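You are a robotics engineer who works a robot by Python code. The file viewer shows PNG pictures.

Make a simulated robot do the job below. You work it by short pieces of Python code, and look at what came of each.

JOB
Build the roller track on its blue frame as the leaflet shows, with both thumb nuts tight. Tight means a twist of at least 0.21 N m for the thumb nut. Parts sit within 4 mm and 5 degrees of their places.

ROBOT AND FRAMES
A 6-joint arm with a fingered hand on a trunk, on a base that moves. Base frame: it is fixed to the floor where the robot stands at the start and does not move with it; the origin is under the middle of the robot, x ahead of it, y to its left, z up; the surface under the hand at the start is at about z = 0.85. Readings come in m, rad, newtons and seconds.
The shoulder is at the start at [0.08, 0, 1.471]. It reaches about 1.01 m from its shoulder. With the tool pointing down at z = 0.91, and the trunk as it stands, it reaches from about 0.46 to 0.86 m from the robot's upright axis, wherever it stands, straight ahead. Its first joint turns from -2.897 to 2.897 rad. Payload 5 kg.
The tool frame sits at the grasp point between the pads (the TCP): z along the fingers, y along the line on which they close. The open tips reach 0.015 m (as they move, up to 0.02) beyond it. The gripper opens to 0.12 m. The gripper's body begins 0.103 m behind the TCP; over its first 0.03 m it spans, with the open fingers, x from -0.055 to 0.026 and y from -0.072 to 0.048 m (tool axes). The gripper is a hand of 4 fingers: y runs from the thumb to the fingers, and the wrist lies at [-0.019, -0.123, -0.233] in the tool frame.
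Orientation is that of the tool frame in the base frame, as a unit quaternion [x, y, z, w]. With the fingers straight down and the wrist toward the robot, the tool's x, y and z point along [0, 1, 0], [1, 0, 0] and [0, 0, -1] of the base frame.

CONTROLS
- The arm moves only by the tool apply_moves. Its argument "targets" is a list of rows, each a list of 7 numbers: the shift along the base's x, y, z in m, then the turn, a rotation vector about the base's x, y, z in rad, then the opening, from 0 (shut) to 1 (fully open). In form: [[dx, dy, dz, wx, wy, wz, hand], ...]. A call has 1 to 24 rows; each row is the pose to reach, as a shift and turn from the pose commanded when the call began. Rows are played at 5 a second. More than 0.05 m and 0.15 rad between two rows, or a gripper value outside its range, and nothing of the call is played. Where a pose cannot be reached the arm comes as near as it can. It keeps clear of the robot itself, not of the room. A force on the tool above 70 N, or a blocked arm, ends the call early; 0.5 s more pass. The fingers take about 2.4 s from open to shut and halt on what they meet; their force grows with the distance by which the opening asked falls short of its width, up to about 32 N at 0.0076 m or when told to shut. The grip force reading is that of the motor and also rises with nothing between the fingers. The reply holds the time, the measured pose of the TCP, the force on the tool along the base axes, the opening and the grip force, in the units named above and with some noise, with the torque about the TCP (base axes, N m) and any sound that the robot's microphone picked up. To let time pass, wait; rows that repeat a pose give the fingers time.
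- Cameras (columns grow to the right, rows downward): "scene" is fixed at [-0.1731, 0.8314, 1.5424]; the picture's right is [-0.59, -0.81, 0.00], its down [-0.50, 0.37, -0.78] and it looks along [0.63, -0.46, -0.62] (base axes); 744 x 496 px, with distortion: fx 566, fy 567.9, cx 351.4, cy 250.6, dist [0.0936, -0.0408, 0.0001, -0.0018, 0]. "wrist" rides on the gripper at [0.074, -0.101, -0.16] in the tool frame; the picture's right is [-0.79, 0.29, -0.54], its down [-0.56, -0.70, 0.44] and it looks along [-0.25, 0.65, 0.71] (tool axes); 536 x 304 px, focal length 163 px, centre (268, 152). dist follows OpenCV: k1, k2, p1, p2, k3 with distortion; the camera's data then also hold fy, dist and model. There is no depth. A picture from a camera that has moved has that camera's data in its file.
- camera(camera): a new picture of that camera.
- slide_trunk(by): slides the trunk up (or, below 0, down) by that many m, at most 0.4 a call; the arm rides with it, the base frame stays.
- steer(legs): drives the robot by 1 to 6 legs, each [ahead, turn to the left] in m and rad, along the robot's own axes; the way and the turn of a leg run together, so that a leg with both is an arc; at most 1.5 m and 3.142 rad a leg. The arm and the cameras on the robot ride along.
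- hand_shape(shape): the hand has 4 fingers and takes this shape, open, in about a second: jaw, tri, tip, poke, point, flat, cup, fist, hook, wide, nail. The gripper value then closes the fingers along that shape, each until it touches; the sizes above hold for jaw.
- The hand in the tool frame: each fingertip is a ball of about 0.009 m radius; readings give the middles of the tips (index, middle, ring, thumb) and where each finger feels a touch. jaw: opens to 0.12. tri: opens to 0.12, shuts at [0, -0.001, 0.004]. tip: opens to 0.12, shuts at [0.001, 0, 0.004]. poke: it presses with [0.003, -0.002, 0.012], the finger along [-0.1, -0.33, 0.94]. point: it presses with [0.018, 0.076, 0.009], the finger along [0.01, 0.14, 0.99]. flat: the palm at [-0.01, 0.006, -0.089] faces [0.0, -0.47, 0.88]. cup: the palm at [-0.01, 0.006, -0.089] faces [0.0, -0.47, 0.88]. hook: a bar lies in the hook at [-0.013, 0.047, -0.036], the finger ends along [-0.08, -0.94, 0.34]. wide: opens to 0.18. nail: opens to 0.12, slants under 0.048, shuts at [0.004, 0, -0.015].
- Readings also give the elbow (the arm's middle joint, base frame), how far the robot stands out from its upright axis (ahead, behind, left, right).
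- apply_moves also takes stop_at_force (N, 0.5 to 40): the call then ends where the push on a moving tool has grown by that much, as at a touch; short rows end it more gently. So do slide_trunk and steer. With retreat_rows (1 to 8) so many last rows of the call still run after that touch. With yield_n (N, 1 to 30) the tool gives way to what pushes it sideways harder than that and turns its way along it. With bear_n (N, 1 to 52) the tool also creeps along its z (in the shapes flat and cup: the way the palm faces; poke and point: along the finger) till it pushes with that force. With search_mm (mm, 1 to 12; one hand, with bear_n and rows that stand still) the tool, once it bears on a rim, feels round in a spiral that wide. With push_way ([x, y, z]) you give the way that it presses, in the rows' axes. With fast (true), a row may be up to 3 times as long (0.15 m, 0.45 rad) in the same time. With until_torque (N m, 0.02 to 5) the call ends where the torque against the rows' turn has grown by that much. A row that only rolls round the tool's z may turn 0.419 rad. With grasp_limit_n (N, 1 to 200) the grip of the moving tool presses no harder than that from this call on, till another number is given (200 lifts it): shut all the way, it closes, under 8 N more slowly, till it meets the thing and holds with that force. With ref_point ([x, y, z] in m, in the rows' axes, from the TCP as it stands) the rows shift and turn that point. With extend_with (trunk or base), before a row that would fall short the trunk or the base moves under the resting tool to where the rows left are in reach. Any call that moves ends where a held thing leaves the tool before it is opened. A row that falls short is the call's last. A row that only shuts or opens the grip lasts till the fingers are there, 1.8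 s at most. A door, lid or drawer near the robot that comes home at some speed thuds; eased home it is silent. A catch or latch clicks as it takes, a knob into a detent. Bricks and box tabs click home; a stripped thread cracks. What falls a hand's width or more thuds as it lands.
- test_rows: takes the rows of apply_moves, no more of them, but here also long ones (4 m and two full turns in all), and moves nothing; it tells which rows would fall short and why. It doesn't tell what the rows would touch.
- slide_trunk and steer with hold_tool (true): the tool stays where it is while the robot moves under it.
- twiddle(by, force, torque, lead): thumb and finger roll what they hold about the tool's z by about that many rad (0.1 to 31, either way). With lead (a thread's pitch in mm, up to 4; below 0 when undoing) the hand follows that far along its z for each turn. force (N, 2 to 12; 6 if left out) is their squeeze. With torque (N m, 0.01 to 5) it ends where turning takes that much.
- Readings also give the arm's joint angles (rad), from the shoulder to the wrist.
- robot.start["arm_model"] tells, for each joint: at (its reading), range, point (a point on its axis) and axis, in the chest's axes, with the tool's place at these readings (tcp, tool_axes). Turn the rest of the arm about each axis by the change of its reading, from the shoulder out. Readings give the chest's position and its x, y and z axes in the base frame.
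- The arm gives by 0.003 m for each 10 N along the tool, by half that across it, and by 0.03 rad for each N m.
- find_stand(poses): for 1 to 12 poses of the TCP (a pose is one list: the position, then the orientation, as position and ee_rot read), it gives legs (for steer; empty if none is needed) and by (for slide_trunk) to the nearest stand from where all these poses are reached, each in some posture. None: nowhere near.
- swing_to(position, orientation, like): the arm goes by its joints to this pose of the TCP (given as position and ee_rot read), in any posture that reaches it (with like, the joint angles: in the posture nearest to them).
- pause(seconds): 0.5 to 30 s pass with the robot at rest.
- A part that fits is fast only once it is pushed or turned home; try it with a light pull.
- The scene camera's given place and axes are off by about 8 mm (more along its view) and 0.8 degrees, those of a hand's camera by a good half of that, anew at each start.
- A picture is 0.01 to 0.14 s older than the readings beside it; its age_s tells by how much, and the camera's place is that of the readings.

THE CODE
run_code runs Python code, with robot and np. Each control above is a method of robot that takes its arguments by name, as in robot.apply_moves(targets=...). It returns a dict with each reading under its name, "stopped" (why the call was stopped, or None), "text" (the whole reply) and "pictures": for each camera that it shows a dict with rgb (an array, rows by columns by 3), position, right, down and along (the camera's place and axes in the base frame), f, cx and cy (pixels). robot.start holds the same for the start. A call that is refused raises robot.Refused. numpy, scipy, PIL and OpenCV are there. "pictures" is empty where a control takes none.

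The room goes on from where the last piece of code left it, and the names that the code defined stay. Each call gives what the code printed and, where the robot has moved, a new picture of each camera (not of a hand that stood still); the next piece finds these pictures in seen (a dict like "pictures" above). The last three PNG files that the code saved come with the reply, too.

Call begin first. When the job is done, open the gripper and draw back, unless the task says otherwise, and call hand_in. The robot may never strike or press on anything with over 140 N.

Request:
begin()

```text
The code runs in /workdir/runs/start0.
clock: 0.0
position: [0.5578, 0.4476, 1.1711]
ee_rot: [0.707, 0.707, 0.0, 0.0]
contact_force: [1.1, 0.1, -0.6]
moment: [-0.02, 0.0, -0.02]
width: 0.1196
grip_force: 0.1
shape: jaw
fingertips: [[0.0079, 0.0681, 0.0045], [-0.0143, 0.069, 0.0048], [-0.0363, 0.0685, -0.0004], [-0.0002, -0.0681, 0.0024]]
joint angles: [-0.878, 0.702, 0.0, 1.676, -0.508, -1.887, 0.593]
elbow: [0.2672, 0.2261, 1.1869]
trunk travel left (down, up): [-0.75, 0.09]
robot x, y, heading: [-0.0024, 0.0012, -0.001]
stands out: [0.65, 0.296, 0.538, 0.338]
chest position: [0.0003, 0.0005, 1.4712]
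chest axes: [[1.0, 0.0, -0.0001], [0.0, 1.0, -0.0002], [0.0001, 0.0002, 1.0]]
at 0 s; pictures: scene, wrist
```

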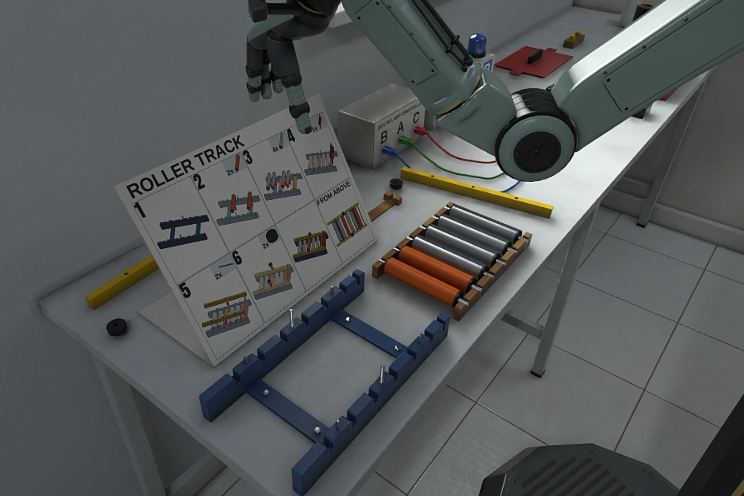

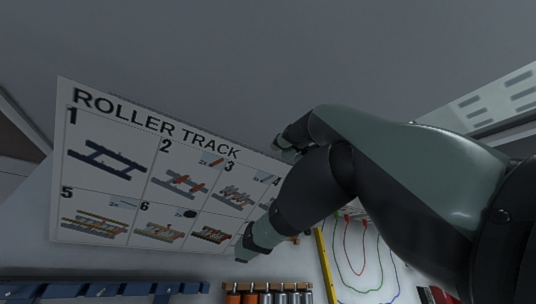

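```python
from PIL import Image
import cv2, os
print(robot.start.keys())
print({k:v for k,v in robot.start.items() if k not in ('pictures','text')})
for c,p in robot.start['pictures'].items():
    print(c,{k:v for k,v in p.items() if k!='rgb'})
s=robot.start['pictures']['scene']['rgb']
def crop(img,x0,y0,x1,y1,k,name):
    im=Image.fromarray(img[y0:y1,x0:x1]).resize((int((x1-x0)*k),int((y1-y0)*k)),Image.LANCZOS); im.save(name)
crop(s,100,80,400,380,4,'a.png')
crop(s,330,140,580,340,5,'b.png')
crop(s,180,250,470,496,4,'c.png')
```

```text
dict_keys(['stopped', 'text', 'clock', 'position', 'ee_rot', 'contact_force', 'moment', 'width', 'grip_force', 'shape', 'fingertips', 'joint angles', 'elbow', 'trunk travel left (down, up)', 'robot x, y, heading', 'stands out', 'chest position', 'chest axes', 'pictures', 'arm_model'])
{'stopped': None, 'clock': 0.0, 'position': [0.5578, 0.4476, 1.1711], 'ee_rot': [0.707, 0.707, 0.0, 0.0], 'contact_force': [1.1, 0.1, -0.6], 'moment': [-0.02, 0.0, -0.02], 'width': 0.1196, 'grip_force': 0.1, 'shape': 'jaw', 'fingertips': [[0.0079, 0.0681, 0.0045], [-0.0143, 0.069, 0.0048], [-0.0363, 0.0685, -0.0004], [-0.0002, -0.0681, 0.0024]], 'joint angles': [-0.878, 0.702, 0.0, 1.676, -0.508, -1.887, 0.593], 'elbow': [0.2672, 0.2261, 1.1869], 'trunk travel left (down, up)': [-0.75, 0.09], 'robot x, y, heading': [-0.0024, 0.0012, -0.001], 'stands out': [0.65, 0.296, 0.538, 0.338], 'chest position': [0.0003, 0.0005, 1.4712], 'chest axes': [[1.0, 0.0, -0.0001], [0.0, 1.0, -0.0002], [0.0001, 0.0002, 1.0]], 'arm_model': {'at': [-0.87738, 0.70232, 0.0, 1.67587, -0.50841, -1.88722, 0.59376], 'range': [[-2.86234, 2.86234], [-1.15192, 2.16421], [0.0, 0.0], [0.03491, 2.56563], [-2.86234, 2.86234], [-2.00713, 2.00713], [-3.00197, 3.00197]], 'point': [[0.0799, -0.0003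, 0.1051], [0.0799, -0.0002, 0.0001], [0.1303, 0.0604, -0.0931], [0.2669, 0.2248, -0.2856], [0.3328, 0.3041, -0.2338], [0.435, 0.427, -0.0668], [0.4771, 0.427, -0.1227]], 'axis': [[0.0001, 0.0002, -1.0], [0.769, -0.6392, 0.0], [0.0, 0.0, 0.0], [0.769, -0.6392, 0.0], [0.4419, 0.5316, 0.7226], [0.4469, -0.8289, 0.3364], [0.6017, 0.0002, -0.7987]], 'slides': [False, False, False, False, False, False, False], 'tcp': [0.5579, 0.4465, -0.2998], 'tool_axes': [[0.0, 1.0, 0.0003], [1.0, 0.0, -0.0001], [-0.0001, 0.0003, -1.0]]}}
scene {'position': array([-0.1731,  0.8314,  1.5424]), 'right': array([-0.5881, -0.8088,  0.    ]), 'down': array([-0.502 ,  0.3651, -0.784 ]), 'along': array([ 0.6341, -0.4611, -0.6207]), 'f': 566.0, 'cx': 351.4, 'cy': 250.6, 'fy': 567.9, 'dist': array([ 0.0936, -0.0408,  0.0001, -0.0018,  0.    ]), 'model': 'radial', 'age_s': 0.042}
wrist {'position': array([0.4575, 0.5206, 1.3289]), 'right': array([ 0.2886, -0.7889,  0.5426]), 'down': array([-0.6997, -0.5606, -0.4429]), 'along': array([ 0.6535, -0.2518, -0.7137]), 'f': 162.7, 'cx': 268.0, 'cy': 152.0, 'age_s': 0.022}
at 0 s; pictures: a.png, b.png, c.png
```

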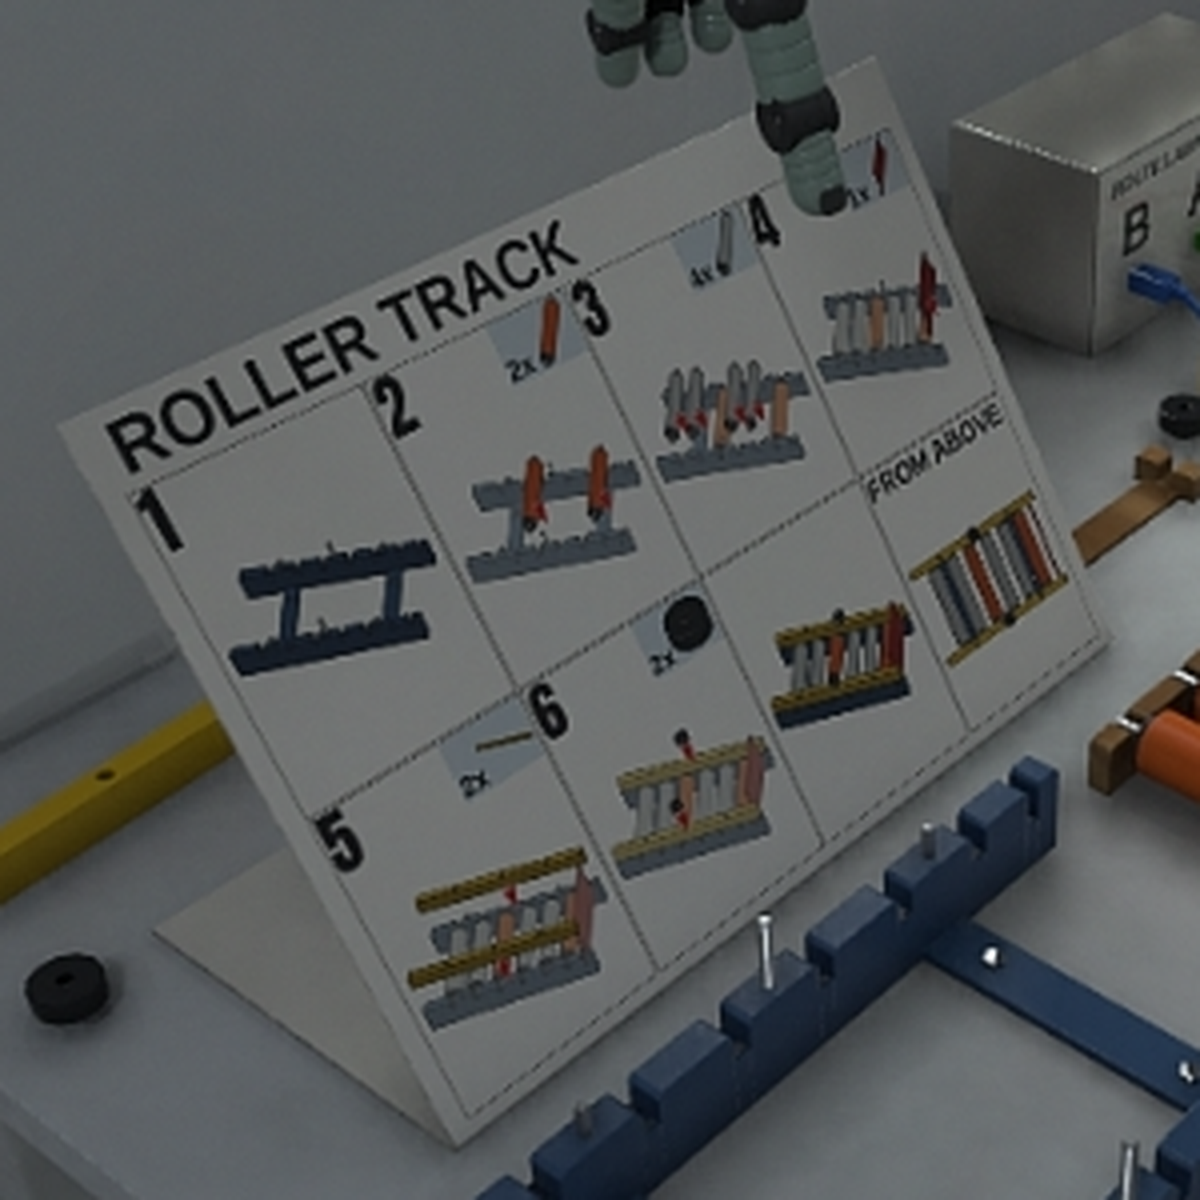

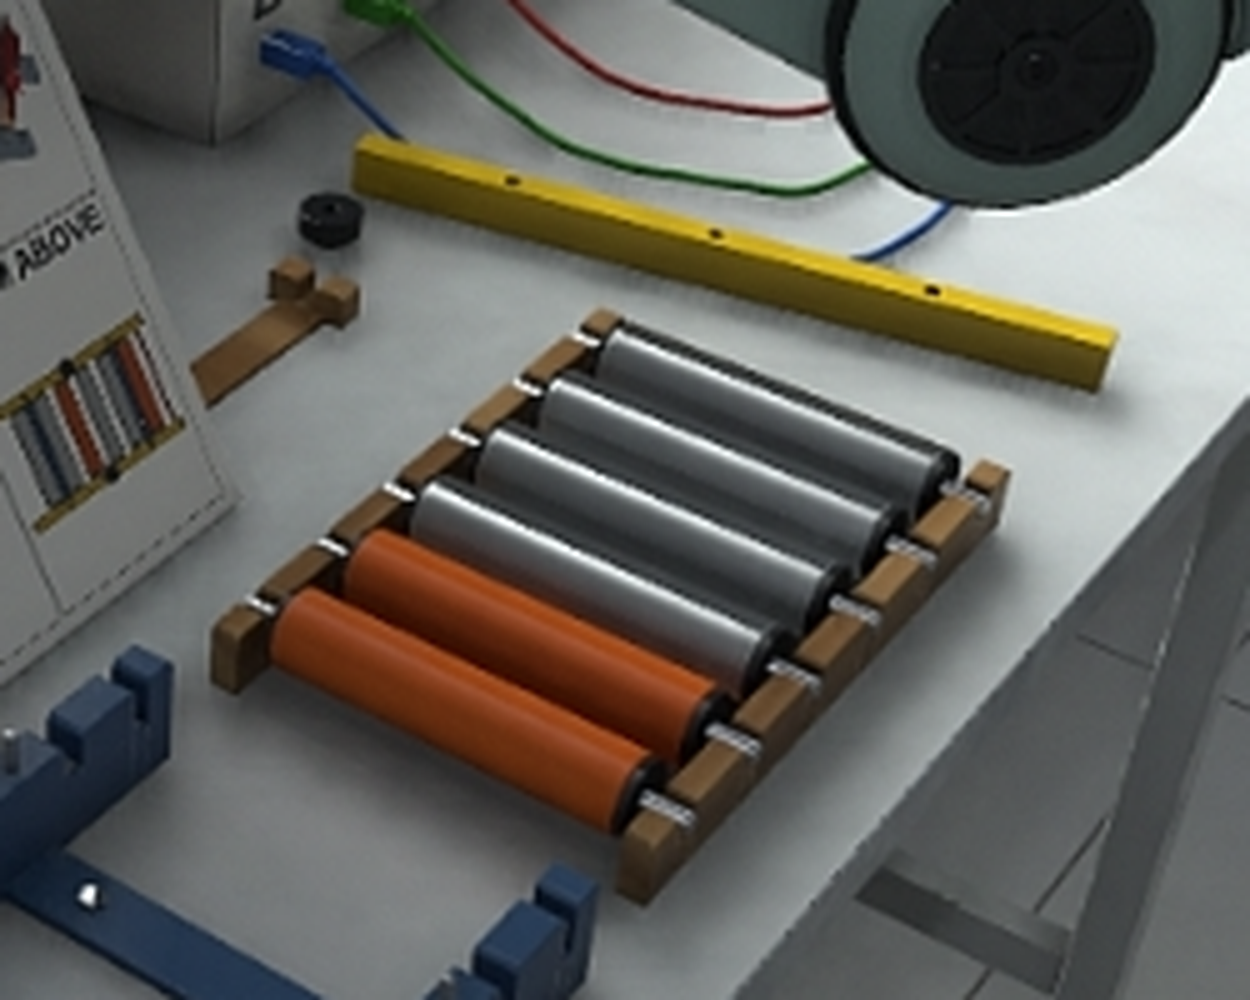

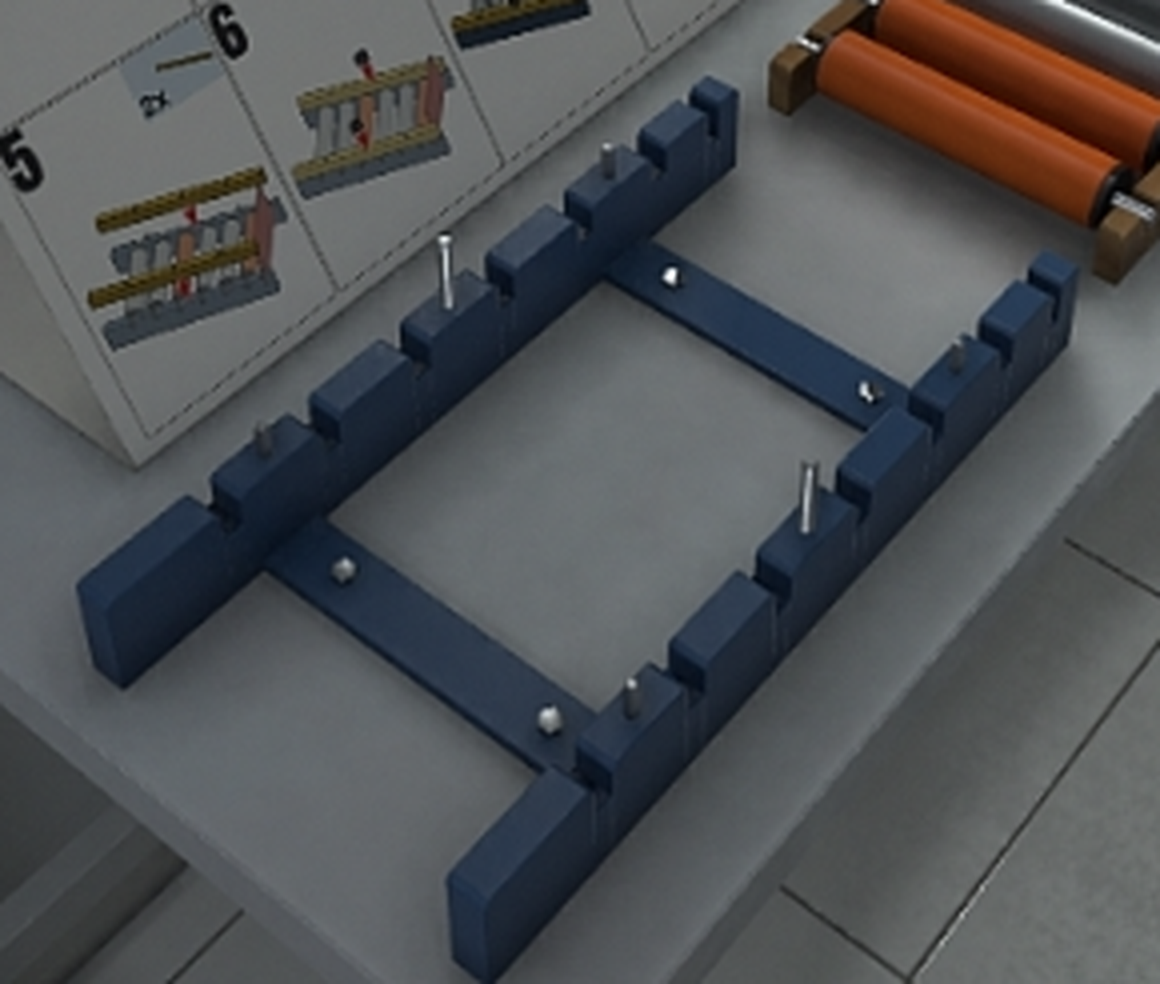

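```python
from scipy.spatial.transform import Rotation as Rot
np.set_printoptions(precision=4,suppress=True,linewidth=150)
def ray(p,u,v):
    if 'dist' in p and p.get('dist') is not None:
        K=np.array([[p['f'],0,p['cx']],[0,p.get('fy',p['f']),p['cy']],[0,0,1.]])
        x,y=cv2.undistortPoints(np.array([[[u,v]]],float),K,np.array(p['dist'],float))[0,0]
    else:
        x=(u-p['cx'])/p['f']; y=(v-p['cy'])/p['f']
    d=x*np.array(p['right'])+y*np.array(p['down'])+np.array(p['along'])
    return np.array(p['position']),d/np.linalg.norm(d)
def bp(p,u,v,z):
    o,d=ray(p,u,v); return o+d*(z-o[2])/d[2]
def proj(p,X):
    X=np.atleast_2d(np.array(X,float))-np.array(p['position'])
    c=np.stack([X@np.array(p['right']),X@np.array(p['down']),X@np.array(p['along'])],1)
    x=c[:,0]/c[:,2]; y=c[:,1]/c[:,2]
    if p.get('dist') is not None:
        k1,k2,p1,p2,k3=p['dist']; r2=x*x+y*y; s=1+k1*r2+k2*r2*r2+k3*r2**3
        x,y=x*s+2*p1*x*y+p2*(r2+2*x*x), y*s+p1*(r2+2*y*y)+2*p2*x*y
    return np.stack([p['f']*x+p['cx'],p.get('fy',p['f'])*y+p['cy']],1)
S0=robot.start['pictures']['scene']
for n,(u,v,z) in dict(frame_far_L=(210,421,.85),frame_near_L=(301,495,.85),frame_far_R=(364,291,.85),frame_near_R=(447,336,.85),
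   stud_far=(292,326,.9),stud_near=(382,382,.9),nut1=(117,326,.86),nut2=(396,183,.86),bar1a=(403,171,.87),bar1b=(551,208,.87),bar2a=(88,297,.87),bar2b=(155,257,.87),
   red=(535,60,.86),leafL=(214,366,.85),leafR=(377,241,.85),leafback=(139,313,.85),rack1=(377,278,.85),rack2=(458,320,.85),rack3=(529,245,.85),holder=(393,199,.86),
   tablecorner=(35,305,.85),tableedge=(350,494,.85),tableedge2=(600,200,.85),tableedge3=(705,75,.85),lamp=(478,45,.95),brass=(574,41,.86)).items():
    print(n,bp(S0,u,v,z))
crop(s,440,0,680,120,5,'a.png')
```

```text
frame_far_L [0.3387 0.7064 0.85  ]
frame_near_L [0.1706 0.6599 0.85  ]
frame_far_R [0.426  0.3676 0.85  ]
frame_near_R [0.2583 0.3225 0.85  ]
stud_far [0.3848 0.5404 0.9   ]
stud_near [0.2172 0.4941 0.9   ]
nut1 [0.5893 0.7517 0.86  ]
nut2 [0.6645 0.0964 0.86  ]
bar1a [0.6831 0.0607 0.87  ]
bar1b [ 0.3839 -0.0901  0.87  ]
bar2a [0.6749 0.7693 0.87  ]
bar2b [0.7137 0.6393 0.87  ]
red [ 0.9809 -0.7525  0.86  ]
leafL [0.4267 0.6595 0.85  ]
leafR [0.529  0.2571 0.85  ]
leafback [0.6091 0.7111 0.85  ]
rack1 [0.4402 0.3266 0.85  ]
rack2 [0.2742 0.2818 0.85  ]
rack3 [0.3417 0.0219 0.85  ]
holder [0.6173 0.1439 0.86  ]
tablecorner [0.7322 0.8443 0.85  ]
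tableedge [0.135  0.6093 0.85  ]
tableedge2 [ 0.3583 -0.2267  0.85  ]
tableedge3 [ 0.5952 -1.0725  0.85  ]
lamp [ 1.0146 -0.5068  0.95  ]
brass [ 1.0177 -0.9986  0.86  ]
at 0 s; pictures: a.png
```

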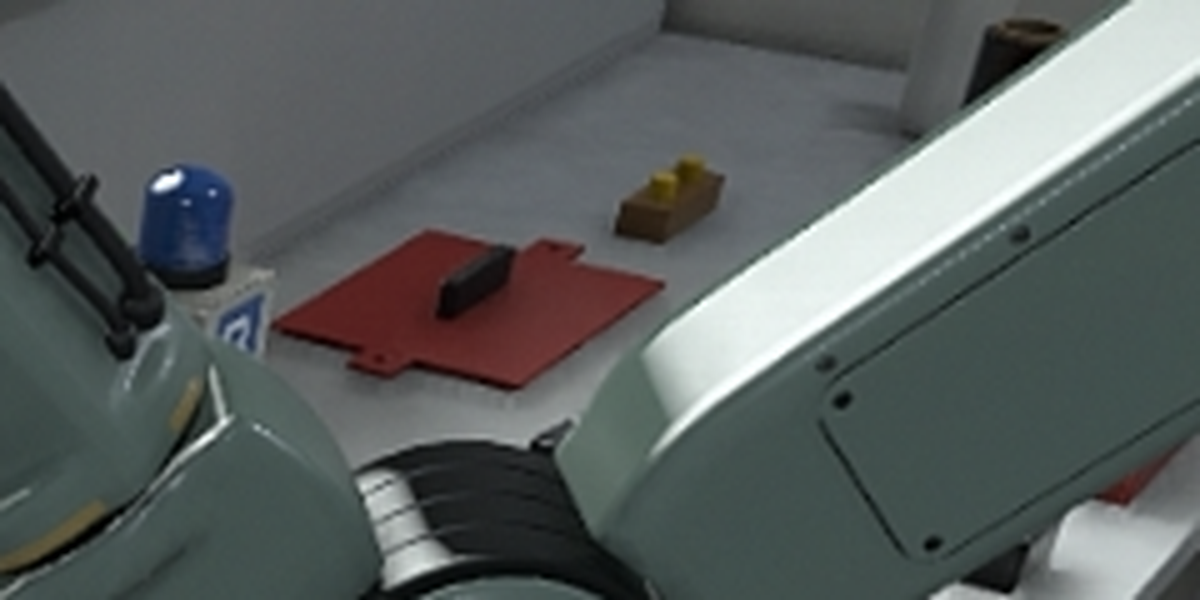

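```python
import time
ST=dict(robot.start)
OPEN=1.0
def upd(r):
    global ST
    ST=r; return r
def P(): return np.array(ST['position'],float)
def RR(): return Rot.from_quat(ST['ee_rot'])
def show(r=None):
    r=r or ST
    print('t',r.get('clock'),'pos',r['position'],'q',r['ee_rot'],'F',r.get('contact_force'),'M',r.get('moment'),'w',r.get('width'),'g',r.get('grip_force'),'stop',r.get('stopped'))
R_DOWN=Rot.from_matrix(np.array([[0,1,0],[1,0,0],[0,0,-1.]]).T)
def Rz(a): return Rot.from_rotvec([0,0,np.radians(a)])
def Rdown(yaw): return Rz(yaw)*R_DOWN
def rows_to(pos,R=None,hand=None,step=0.04,astep=0.12,nmin=1):
    d=np.array(pos,float)-P()
    w=np.zeros(3) if R is None else (R*RR().inv()).as_rotvec()
    n=int(max(nmin,np.ceil(np.linalg.norm(d)/step),np.ceil(np.linalg.norm(w)/astep)))
    h=OPEN if hand is None else hand
    return [list(d*(i+1)/n)+list(w*(i+1)/n)+[h] for i in range(n)]
def go(pos=None,R=None,hand=None,step=0.04,astep=0.12,quiet=False,**kw):
    global OPEN
    if pos is None: pos=P()
    if hand is not None: OPEN=hand
    for it in range(8):
        rows=rows_to(pos,R,OPEN,step,astep)
        last=len(rows)<=24
        r=upd(robot.apply_moves(targets=[[float(x) for x in row] for row in rows[:24]],**kw))
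        if r['stopped'] or last: break
    if not quiet: show()
    return r
def test(pos,R=None):
    rows=rows_to(pos,R,OPEN,0.2,0.4)
    r=robot.test_rows(targets=[[float(x) for x in row] for row in rows]); print(r['text']); return r
def cam(c):
    r=robot.camera(camera=c); return r['pictures'][c]
def save(p,name,k=2,box=None):
    img=p['rgb']
    if box is None: box=(0,0,img.shape[1],img.shape[0])
    crop(img,*box,k,name)
test([0.5,0.15,1.25],R_DOWN)
r=go([0.5,0.15,1.25],R_DOWN)
print(r['text'])
```

```text
would fall short: row 1, 2 (row 1: joint 5 at its end (1 is at the shoulder); short by 0.077 m and 0.0 rad; no clear posture reaches the last pose from here; it does with the base -0.2 m ahead and 0.0 to the left; it does with the tool turned by [-0.367, -0.367, 0.0] rad about the base axes; with extend_with the robot looks for a place from which the rows are in reach)
fingertips at the last pose, as now bent (base frame): [[0.568, 0.157, 1.246], [0.569, 0.135, 1.245], [0.569, 0.113, 1.25], [0.431, 0.149, 1.248]]
t 1.2 pos [0.5439, 0.3722, 1.1898] q [0.707, 0.707, 0.0, 0.0] F [0.4, 0.1, 0.1] M [0.04, -0.01, -0.02] w 0.1196 g 0.0 stop None
clock: 1.2
position: [0.5439, 0.3722, 1.1898]
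ee_rot: [0.707, 0.707, 0.0, 0.0]
contact_force: [0.4, 0.1, 0.1]
moment: [0.04, -0.01, -0.02]
width: 0.1196
grip_force: 0.0
shape: jaw
fingertips: [[0.0079, 0.0681, 0.0045], [-0.0143, 0.069, 0.0048], [-0.0363, 0.0685, -0.0004], [-0.0002, -0.0681, 0.0024]]
joint angles: [-0.803, 0.621, 0.0, 1.929, -0.499, -2.016, 0.461]
elbow: [0.2644, 0.1951, 1.1619]
out of reach, approached as far as the arm can: row 3 (row 3: joint 5 at its end (1 is at the shoulder); short by 0.038 m and 0.0 rad)
joints allow a turn about the tool's z of: [0.0, -1.571]
trunk travel left (down, up): [-0.75, 0.09]
robot x, y, heading: [-0.0024, 0.0012, -0.001]
stands out: [0.635, 0.296, 0.462, 0.338]
chest position: [-0.0002, -0.0005, 1.4715]
chest axes: [[1.0, 0.0001, 0.0001], [-0.0001, 1.0, 0.0003], [-0.0001, -0.0003, 1.0]]
at 1 s; pictures: scene, wrist
```

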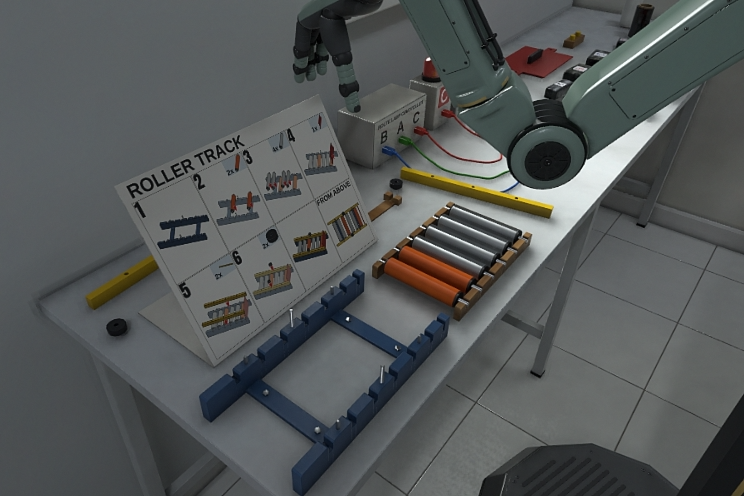

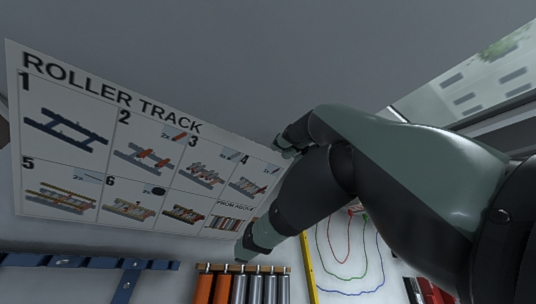

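```python
AM=robot.start['arm_model']
Q0=np.array(AM['at']); AP=np.array(AM['point']); AX=np.array(AM['axis']); RNG=np.array(AM['range'])
TCP0=np.array(AM['tcp']); TA0=np.array(AM['tool_axes']).T
IDX=[0,1,3,4,5,6]
def fk(q,full=False):
    Rm=np.eye(3); t=np.zeros(3); pts=[];axs=[]
    for i in range(7):
        pts.append(Rm@AP[i]+t); axs.append(Rm@AX[i])
        if i==2: continue
        Ri=Rot.from_rotvec(AX[i]/np.linalg.norm(AX[i])*(q[i]-Q0[i])).as_matrix()
        t=t+Rm@(AP[i]-Ri@AP[i]); Rm=Rm@Ri
    p=Rm@TCP0+t; T=Rm@TA0
    return (p,T,np.array(pts),np.array(axs)) if full else (p,T)
def chest(st=None):
    st=st or ST
    return np.array(st['chest position']),np.array(st['chest axes']).T
def chest_at(x,y,hd,z): return np.array([x,y,z]),Rz(hd).as_matrix()
def ik(pos,R,q0=None,ch=None,iters=60):
    c,Cm=ch or chest()
    pt=Cm.T@(np.array(pos)-c); Tt=Cm.T@R.as_matrix()
    q=np.array(ST['joint angles'] if q0 is None else q0,float)
    for k in range(iters):
        p,T,pts,axs=fk(q,True)
        e=np.r_[pt-p,0.3*Rot.from_matrix(Tt@T.T).as_rotvec()]
        if np.linalg.norm(e)<1e-5: break
        J=np.array([np.r_[np.cross(axs[i],p-pts[i]),0.3*axs[i]] for i in IDX]).T
        dq=J.T@np.linalg.solve(J@J.T+1e-4*np.eye(6),e)
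        dq*=min(1,0.3/max(1e-9,np.abs(dq).max()))
        q[IDX]+=dq
    marg=min(min(q[i]-RNG[i,0],RNG[i,1]-q[i]) for i in IDX)
    return q,np.linalg.norm(e),marg,(Cm@pts.T).T+c
p,T=fk(ST['joint angles']); c,Cm=chest(); print(Cm@p+c,P())
# rectify the leaflet
S1=seen['scene']
src=np.float32([[114.5,186],[319,94.5],[377.5,241.5],[214,366.5]])
def rect(p,src,W=1400,H=990):
    M=cv2.getPerspectiveTransform(np.float32(src),np.float32([[0,0],[W,0],[W,H],[0,H]]))
    return cv2.warpPerspective(p if isinstance(p,np.ndarray) else p['rgb'],M,(W,H),flags=cv2.INTER_CUBIC)
acc=np.mean([cam('scene')['rgb'].astype(np.float32) for _ in range(5)],0)
im=rect(acc,src); im=np.clip(im*1.9,0,255).astype(np.uint8); Image.fromarray(im).save('a.png')
```

```text
[0.5427 0.3716 1.1907] [0.5439 0.3722 1.1898]
at 1 s; pictures: a.png
```

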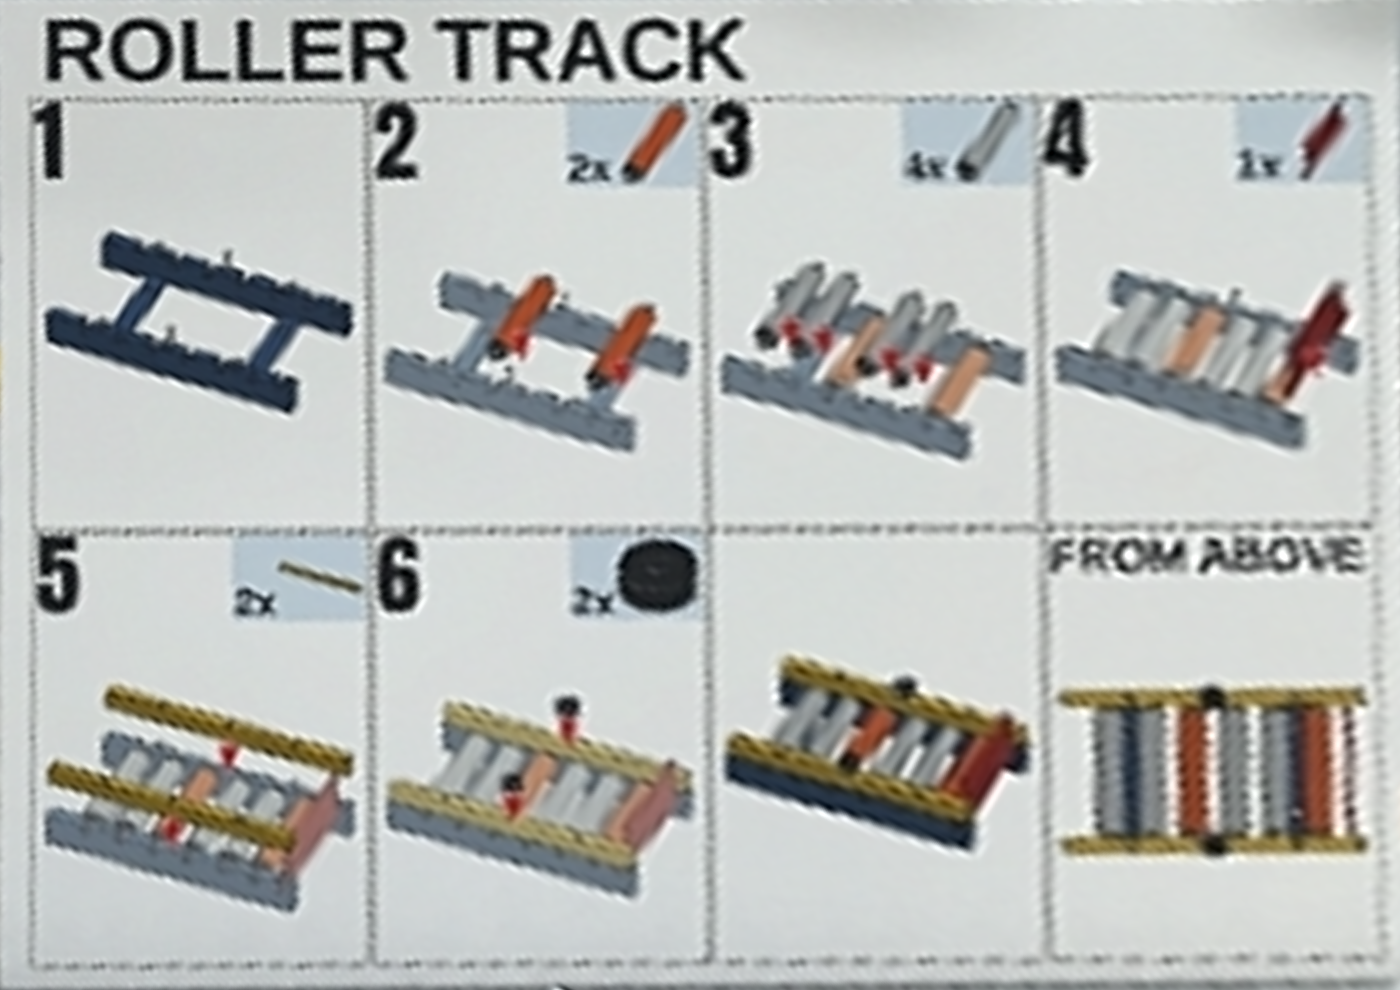

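```python
def ikbest(pos,R,ch=None,seeds=None):
    c,Cm=ch or chest()
    loc=Cm.T@(np.array(pos)-c); az=np.arctan2(loc[1],loc[0]-0.08)
    best=None
    for s in seeds or [[-az,0.7,0,1.4,0,-1.5,0],[-az,0.7,0,1.4,0.7,-1.5,1.2],[-az,0.7,0,1.4,-0.7,-1.5,-1.2]]:
        q,e,m,pts=ik(pos,R,s,ch)
        if e<1e-3 and (best is None or m>best[2]): best=(q,e,m,pts)
    return best
for tz in (1.471,1.561):
  ch=chest_at(0,0,0,tz)
  for yaw in (0,45,90,-90):
    print('trunk',tz,'yaw',yaw)
    for z in (0.87,0.95,1.05,1.15):
        s=''
        for x in (0.35,0.4,0.45,0.5,0.55,0.6,0.65,0.7,0.75,0.8,0.85):
            b=ikbest([x,0,z],Rdown(yaw),ch)
            s+=' %5.2f/%4.2f'%(b[2],b[3][3][2]) if b else '      --   '
        print(' ',z,s)
```

```text
trunk 1.471 yaw 0
  0.87   0.32/1.11  0.38/1.09  0.47/1.07  0.57/1.06  0.69/1.06  0.82/1.07  0.89/1.08  0.94/1.09  1.01/1.12  0.91/1.15  0.43/1.23
  0.95   0.09/1.11  0.17/1.08  0.26/1.07  0.37/1.06  0.50/1.06  0.63/1.07  0.66/1.08  0.72/1.10  0.79/1.12  0.88/1.15  0.85/1.20
  1.05  -0.16/1.08 -0.06/1.07  0.05/1.06  0.18/1.06  0.30/1.07  0.34/1.08  0.39/1.10  0.45/1.11  0.53/1.14  0.63/1.17  0.75/1.21
  1.15  -0.36/1.06 -0.23/1.07 -0.16/1.07 -0.10/1.08 -0.03/1.10  0.04/1.11  0.12/1.13  0.21/1.15  0.30/1.17  0.41/1.20  0.53/1.24
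trunk 1.471 yaw 45
  0.87   0.42/1.08  0.50/1.07  0.51/1.06  0.54/1.06  0.57/1.07  0.61/1.08  0.66/1.10  0.74/1.12  0.85/1.16  0.18/1.27      --   
  0.95   0.21/1.08  0.29/1.07  0.31/1.06  0.33/1.06  0.37/1.07  0.41/1.08  0.47/1.10  0.54/1.13  0.63/1.16  0.77/1.21      --   
  1.05  -0.03/1.06  0.00/1.06  0.04/1.07  0.08/1.07  0.12/1.08  0.18/1.10  0.25/1.12  0.32/1.14  0.41/1.17  0.53/1.22  0.66/1.28
  1.15  -0.35/1.07 -0.29/1.08 -0.24/1.09 -0.18/1.10 -0.11/1.11 -0.04/1.13  0.04/1.15  0.13/1.18  0.23/1.21  0.34/1.25  0.50/1.30
trunk 1.471 yaw 90
  0.87   0.01/1.06  0.04/1.06  0.08/1.07  0.13/1.08  0.18/1.10  0.25/1.12  0.36/1.16  0.35/1.24      --         --         --   
  0.95  -0.17/1.06 -0.14/1.06 -0.10/1.07 -0.05/1.08  0.01/1.10  0.07/1.12  0.16/1.16  0.28/1.20      --         --         --   
  1.05  -0.39/1.07 -0.35/1.07 -0.30/1.08 -0.25/1.10 -0.19/1.12 -0.12/1.14 -0.04/1.17  0.07/1.21  0.22/1.27      --         --   
  1.15  -0.54/1.09 -0.50/1.10 -0.45/1.11 -0.40/1.13 -0.34/1.15 -0.27/1.17 -0.19/1.20 -0.09/1.24  0.04/1.30      --         --   
trunk 1.471 yaw -90
  0.87  -0.01/1.07  0.02/1.06  0.05/1.06  0.09/1.07  0.14/1.08  0.20/1.10  0.27/1.13  0.39/1.17      --         --         --   
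  0.95  -0.20/1.06 -0.17/1.06 -0.13/1.07 -0.09/1.07 -0.04/1.09  0.02/1.11  0.09/1.13  0.18/1.17  0.32/1.22      --         --   
  1.05  -0.43/1.06 -0.38/1.07 -0.34/1.07 -0.29/1.09 -0.23/1.10 -0.17/1.12 -0.10/1.15 -0.01/1.18  0.10/1.22  0.27/1.30      --   
  1.15  -0.56/1.08 -0.53/1.09 -0.49/1.10 -0.44/1.12 -0.39/1.13 -0.33/1.16 -0.26/1.18 -0.17/1.21 -0.07/1.25  0.08/1.31      --   
trunk 1.561 yaw 0
  0.87   0.60/1.19  0.66/1.18  0.74/1.16  0.84/1.15  0.95/1.15  1.09/1.16  1.16/1.17  1.08/1.19  0.81/1.22      --         --   
  0.95   0.35/1.20  0.41/1.18  0.50/1.16  0.60/1.15  0.71/1.15  0.85/1.16  0.92/1.17  0.97/1.18  1.04/1.21  0.86/1.25  0.29/1.34
  1.05   0.06/1.20  0.14/1.17  0.24/1.16  0.35/1.15  0.47/1.15  0.60/1.16  0.64/1.17  0.69/1.19  0.76/1.21  0.85/1.24  0.88/1.29
  1.15  -0.18/1.17 -0.08/1.16  0.03/1.15  0.16/1.15  0.26/1.16  0.31/1.17  0.36/1.19  0.43/1.21  0.51/1.23  0.60/1.26  0.73/1.30
trunk 1.561 yaw 45
  0.87   0.69/1.17  0.71/1.16  0.73/1.15  0.76/1.15  0.79/1.16  0.84/1.17  0.90/1.19  0.75/1.23      --         --         --   
  0.95   0.45/1.17  0.52/1.16  0.54/1.15  0.56/1.15  0.59/1.16  0.63/1.17  0.69/1.19  0.76/1.21  0.81/1.25      --         --   
  1.05   0.19/1.16  0.26/1.16  0.28/1.15  0.31/1.15  0.34/1.16  0.39/1.17  0.45/1.19  0.52/1.22  0.61/1.25  0.74/1.30      --   
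  1.15  -0.06/1.15 -0.03/1.15  0.01/1.16  0.05/1.16  0.10/1.18  0.16/1.19  0.22/1.21  0.30/1.24  0.39/1.27  0.51/1.31  0.68/1.37
trunk 1.561 yaw 90
  0.87   0.23/1.15  0.26/1.15  0.29/1.16  0.34/1.17  0.41/1.19  0.51/1.23      --         --         --         --         --   
  0.95   0.04/1.15  0.07/1.15  0.10/1.16  0.15/1.17  0.20/1.19  0.28/1.21  0.38/1.25      --         --         --         --   
  1.05  -0.20/1.15 -0.16/1.15 -0.12/1.16 -0.07/1.17 -0.01/1.19  0.05/1.22  0.14/1.25  0.26/1.29      --         --         --   
  1.15  -0.41/1.16 -0.37/1.16 -0.32/1.18 -0.26/1.19 -0.20/1.21 -0.13/1.23 -0.05/1.26  0.05/1.30  0.20/1.36      --         --   
trunk 1.561 yaw -90
  0.87   0.20/1.16  0.23/1.15  0.26/1.15  0.30/1.16  0.36/1.17  0.43/1.20  0.54/1.24      --         --         --         --   
  0.95   0.01/1.16  0.04/1.15  0.07/1.15  0.11/1.16  0.16/1.17  0.22/1.19  0.30/1.22  0.42/1.26      --         --         --   
  1.05  -0.23/1.15 -0.19/1.15 -0.15/1.16 -0.11/1.16 -0.06/1.18 -0.00/1.20  0.07/1.22  0.16/1.26  0.29/1.31      --         --   
  1.15  -0.45/1.15 -0.40/1.16 -0.36/1.17 -0.31/1.18 -0.25/1.19 -0.19/1.21 -0.12/1.24 -0.03/1.27  0.08/1.32  0.25/1.39      --
at 1 s; pictures: none, as the robot has not moved
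```

```python
r=upd(robot.slide_trunk(by=0.085)); show()
print(ikbest([0.72,0.1,1.2],Rdown(15)))
test([0.72,0.10,1.22],Rdown(15))
```

```text
t 2.9 pos [0.5438, 0.3727, 1.2738] q [0.707, 0.707, -0.001, -0.001] F [-0.7, 0.4, -0.4] M [-0.02, 0.03, -0.04] w 0.1196 g 0.0 stop None
(array([-0.0921,  0.5676,  0.    ,  1.7428,  0.1024, -1.6709, -0.1258]), np.float64(2.4928380979980964e-08), np.float64(0.33621075813686807), array([[0.0798, 0.0007, 1.6601],
       [0.0799, 0.0008, 1.5551],
       [0.1451, 0.0068, 1.4521],
       [0.3302, 0.0239, 1.2326],
       [0.4362, 0.0337, 1.2773],
       [0.6063, 0.0494, 1.433 ],
       [0.647 , 0.0603, 1.3771]]))
every row is in reach
fingertips at the last pose, as now bent (base frame): [[0.784, 0.124, 1.217], [0.79, 0.104, 1.216], [0.796, 0.082, 1.221], [0.653, 0.081, 1.218]]
at 3 s; pictures: scene, wrist
```

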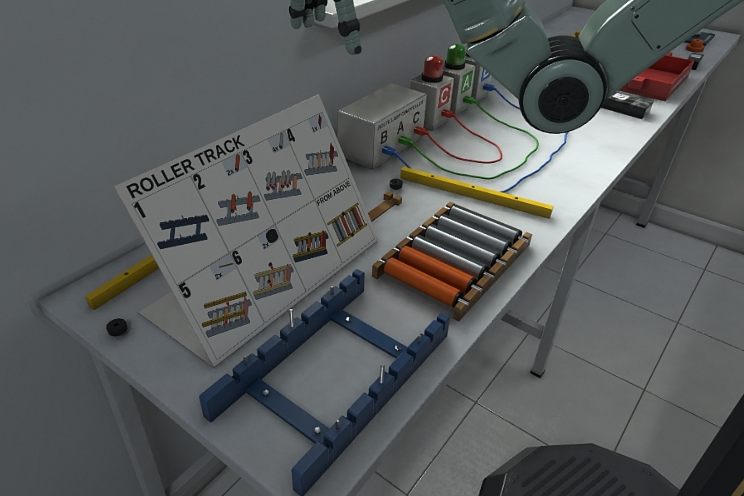

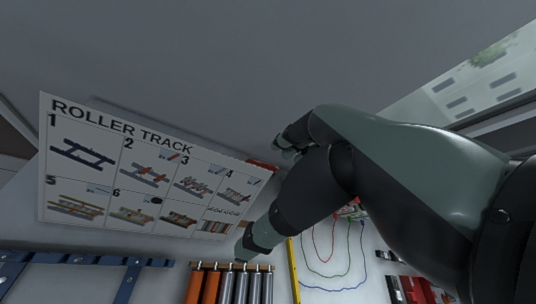

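```python
YAW=14.5
def set_frame(y):
    global YAW,EU,EV
    YAW=y; a=np.radians(y); EV=np.array([np.cos(a),np.sin(a),0]); EU=np.array([np.sin(a),-np.cos(a),0])
set_frame(14.5)
def W(u,v,z): return u*EU+v*EV+np.array([0,0,z])
def T(p):
    p=np.array(p); return np.stack([p@EU,p@EV,p[...,2]],-1)
LOG=[]
def snap(tag=''):
    r=robot.camera(camera='wrist'); p=r['pictures']['wrist']; p=dict(p); p['tag']=tag; p['pos']=P(); p['R']=RR(); LOG.append(p); return p
go([0.66,0.14,1.22],Rdown(25))
p=snap('behind'); save(p,'a.png',3)
```

```text
t 5.3 pos [0.6615, 0.1373, 1.2195] q [0.539, 0.842, 0.005, 0.001] F [-0.7, 0.3, 0.0] M [0.0, 0.03, 0.01] w 0.1196 g 0.0 stop None
at 5 s; pictures: scene, wrist, a.png
```

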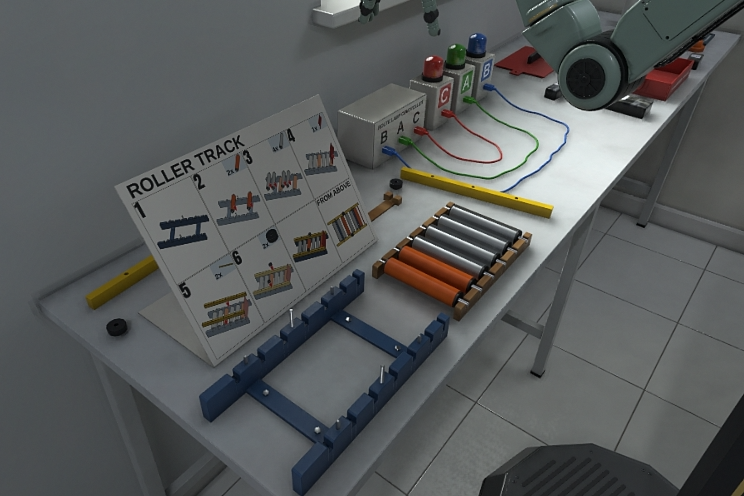

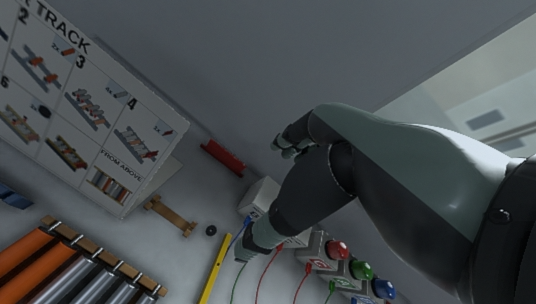

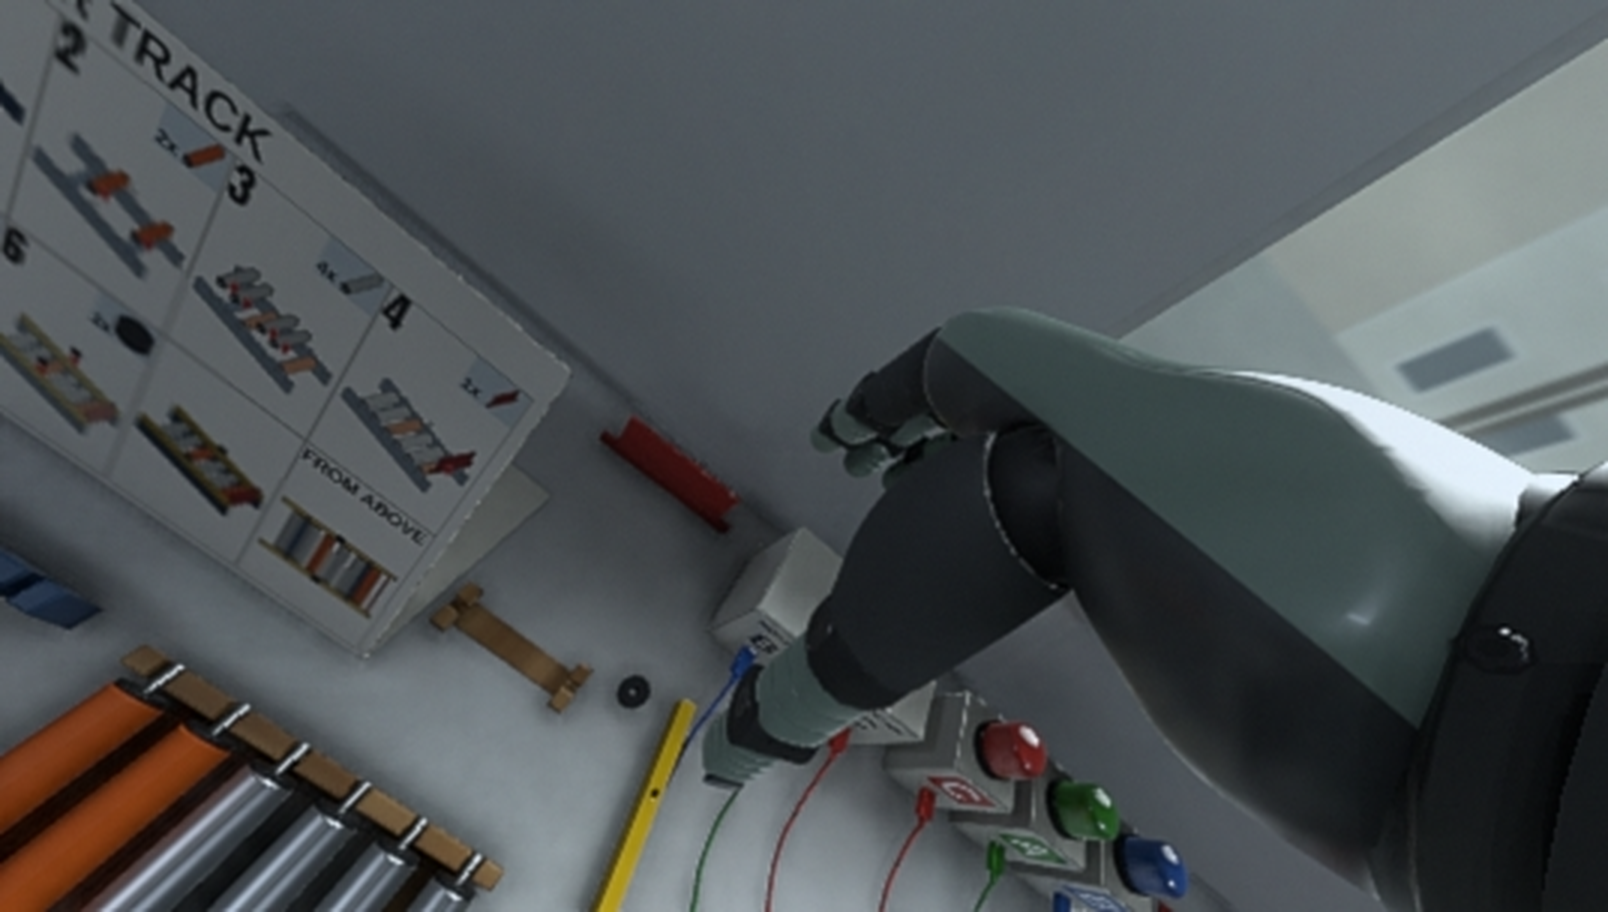

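```python
for n,(u,v,z) in dict(redA=(600,437,.85),redB=(724,530,.85),redC=(633,418,.85),redD=(738,497,.85),hold1=(440,625,.85),hold2=(560,710,.85),nut=(633,690,.86),barend=(687,703,.87),leafR=(362,657,.85),leafback=(549,494,.85),box1=(712,628,.85),
    wall1=(290,105,.85),wall2=(600,390,.85),wall3=(770,520,.85),rack=(122,662,.87),rack2=(492,890,.87)).items():
    print(n,T(bp(p,u/3-.33,v/3-.33,z)))
for n,(u,v,z) in dict(frame_far_L=(210,421,.85),frame_near_L=(301,495,.85),frame_far_R=(364,291,.85),frame_near_R=(447,336,.85),
   nut1=(117,326,.86),nut2=(396,183,.86),bar1a=(403,171,.87),bar1b=(551,208,.87),bar2a=(88,297,.87),bar2b=(155,257,.87),
   leafL=(214,366,.85),leafR=(377,241,.85),leafback=(139,313,.85),rack1=(377,278,.85),rack2=(458,320,.85),rack3=(529,245,.85),holder=(393,199,.86),
   tablecorner=(35,305,.85),tableedge=(350,494,.85),tableedge2=(600,200,.85),tableedge3=(705,75,.85),tableleft=(200,444,.85),box=(373,168,.85)).items():
    print(n,T(bp(S0,u,v,z)))
def tri(obs):
    A=np.zeros((3,3)); b=np.zeros(3)
    for p_,u,v in obs:
        o,d=ray(p_,u,v); M=np.eye(3)-np.outer(d,d); A+=M; b+=M@o
    X=np.linalg.solve(A,b)
    return X,[np.round(proj(p_,X)[0]-[u,v],1) for p_,u,v in obs]
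X,e=tri([(p,570/3,370/3),(S0,319,94.5)]); print('leaf top R',T(X),e)
X,e=tri([(robot.start['pictures']['wrist'],57,75),(S0,114.5,186)]); print('leaf top L',T(X),e)
X,e=tri([(p,633/3-.33,690/3-.33),(S0,396,182)]); print('nut',T(X),e)
print(T(P()))
```

```text
redA [-0.1403  0.8742  0.85  ]
redB [0.0443 0.8901 0.85  ]
redC [-0.1337  0.9253  0.85  ]
redD [0.032 0.942 0.85 ]
hold1 [-0.0985  0.636   0.85  ]
hold2 [0.0272 0.6401 0.85  ]
nut [0.0684 0.6859 0.86  ]
barend [0.1177 0.7038 0.87  ]
leafR [-0.1196  0.5895  0.85  ]
leafback [-0.1263  0.783   0.85  ]
box1 [0.1014 0.7851 0.85  ]
wall1 [-0.6463  0.9344  0.85  ]
wall2 [-0.1856  0.9239  0.85  ]
wall3 [0.0853 0.9487 0.85  ]
rack [-0.2083  0.5186  0.87  ]
rack2 [0.0691 0.5286 0.87  ]
frame_far_L [-0.5991  0.5048  0.85  ]
frame_near_L [-0.5962  0.3304  0.85  ]
frame_far_R [-0.2492  0.5045  0.85  ]
frame_near_R [-0.2475  0.3309  0.85  ]
nut1 [-0.5802  0.7588  0.86  ]
nut2 [0.073  0.6674 0.86  ]
bar1a [0.1123 0.6766 0.87  ]
bar1b [0.1833 0.3491 0.87  ]
bar2a [-0.5758  0.8461  0.87  ]
bar2b [-0.4403  0.851   0.87  ]
leafL [-0.5316  0.5782  0.85  ]
leafR [-0.1164  0.5765  0.85  ]
leafback [-0.536   0.7678  0.85  ]
rack1 [-0.206  0.508  0.85 ]
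rack2 [-0.2041  0.336   0.85  ]
rack3 [0.0643 0.3363 0.85  ]
holder [0.0152 0.6336 0.86  ]
tablecorner [-0.634   0.9203  0.85  ]
tableedge [-0.556   0.2833  0.85  ]
tableedge2 [0.3092 0.2901 0.85  ]
tableedge3 [1.1874 0.3077 0.85  ]
tableleft [-0.6307  0.4867  0.85  ]
box [0.1065 0.7595 0.85  ]
leaf top R [-0.117   0.7269  1.1204] [array([-1.7,  3.7]), array([-3. , -2.7])]
leaf top L [-0.535   0.7187  1.1222] [array([-0. ,  0.1]), array([-0.1, -0.1])]
nut [0.0725 0.6779 0.8608] [array([-0.7,  3.5]), array([-3.8, -0.8])]
[0.0327 0.6748 1.2195]
at 5 s; pictures: none, as the robot has not moved
```

```python
def Rt(yaw=0,pitch=0,roll=0):
    # yaw relative to table normal; pitch>0 tips the fingers toward tool +y; roll about tool y
    return Rdown(YAW+yaw)*Rot.from_rotvec([-np.radians(pitch),0,0])*Rot.from_rotvec([0,np.radians(roll),0])
print(T(Rt(0,20).as_matrix().T))
tgt=W(0.05,0.76,1.08); R=Rt(0,10)
print(ikbest(tgt,R)[2]); 
go(tgt,R)
p=snap('plate1'); save(p,'a.png',6,(130,100,330,260))
```

```text
[[-1.     -0.      0.    ]
 [-0.      0.9397  0.342 ]
 [ 0.      0.342  -0.9397]]
0.8651583462259247
t 6.7 pos [0.7459, 0.1436, 1.0835] q [0.608, 0.79, 0.065, 0.051] F [0.2, 0.1, 0.3] M [0.0, 0.0, -0.01] w 0.1197 g 0.0 stop None
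at 7 s; pictures: scene, wrist, a.png
```

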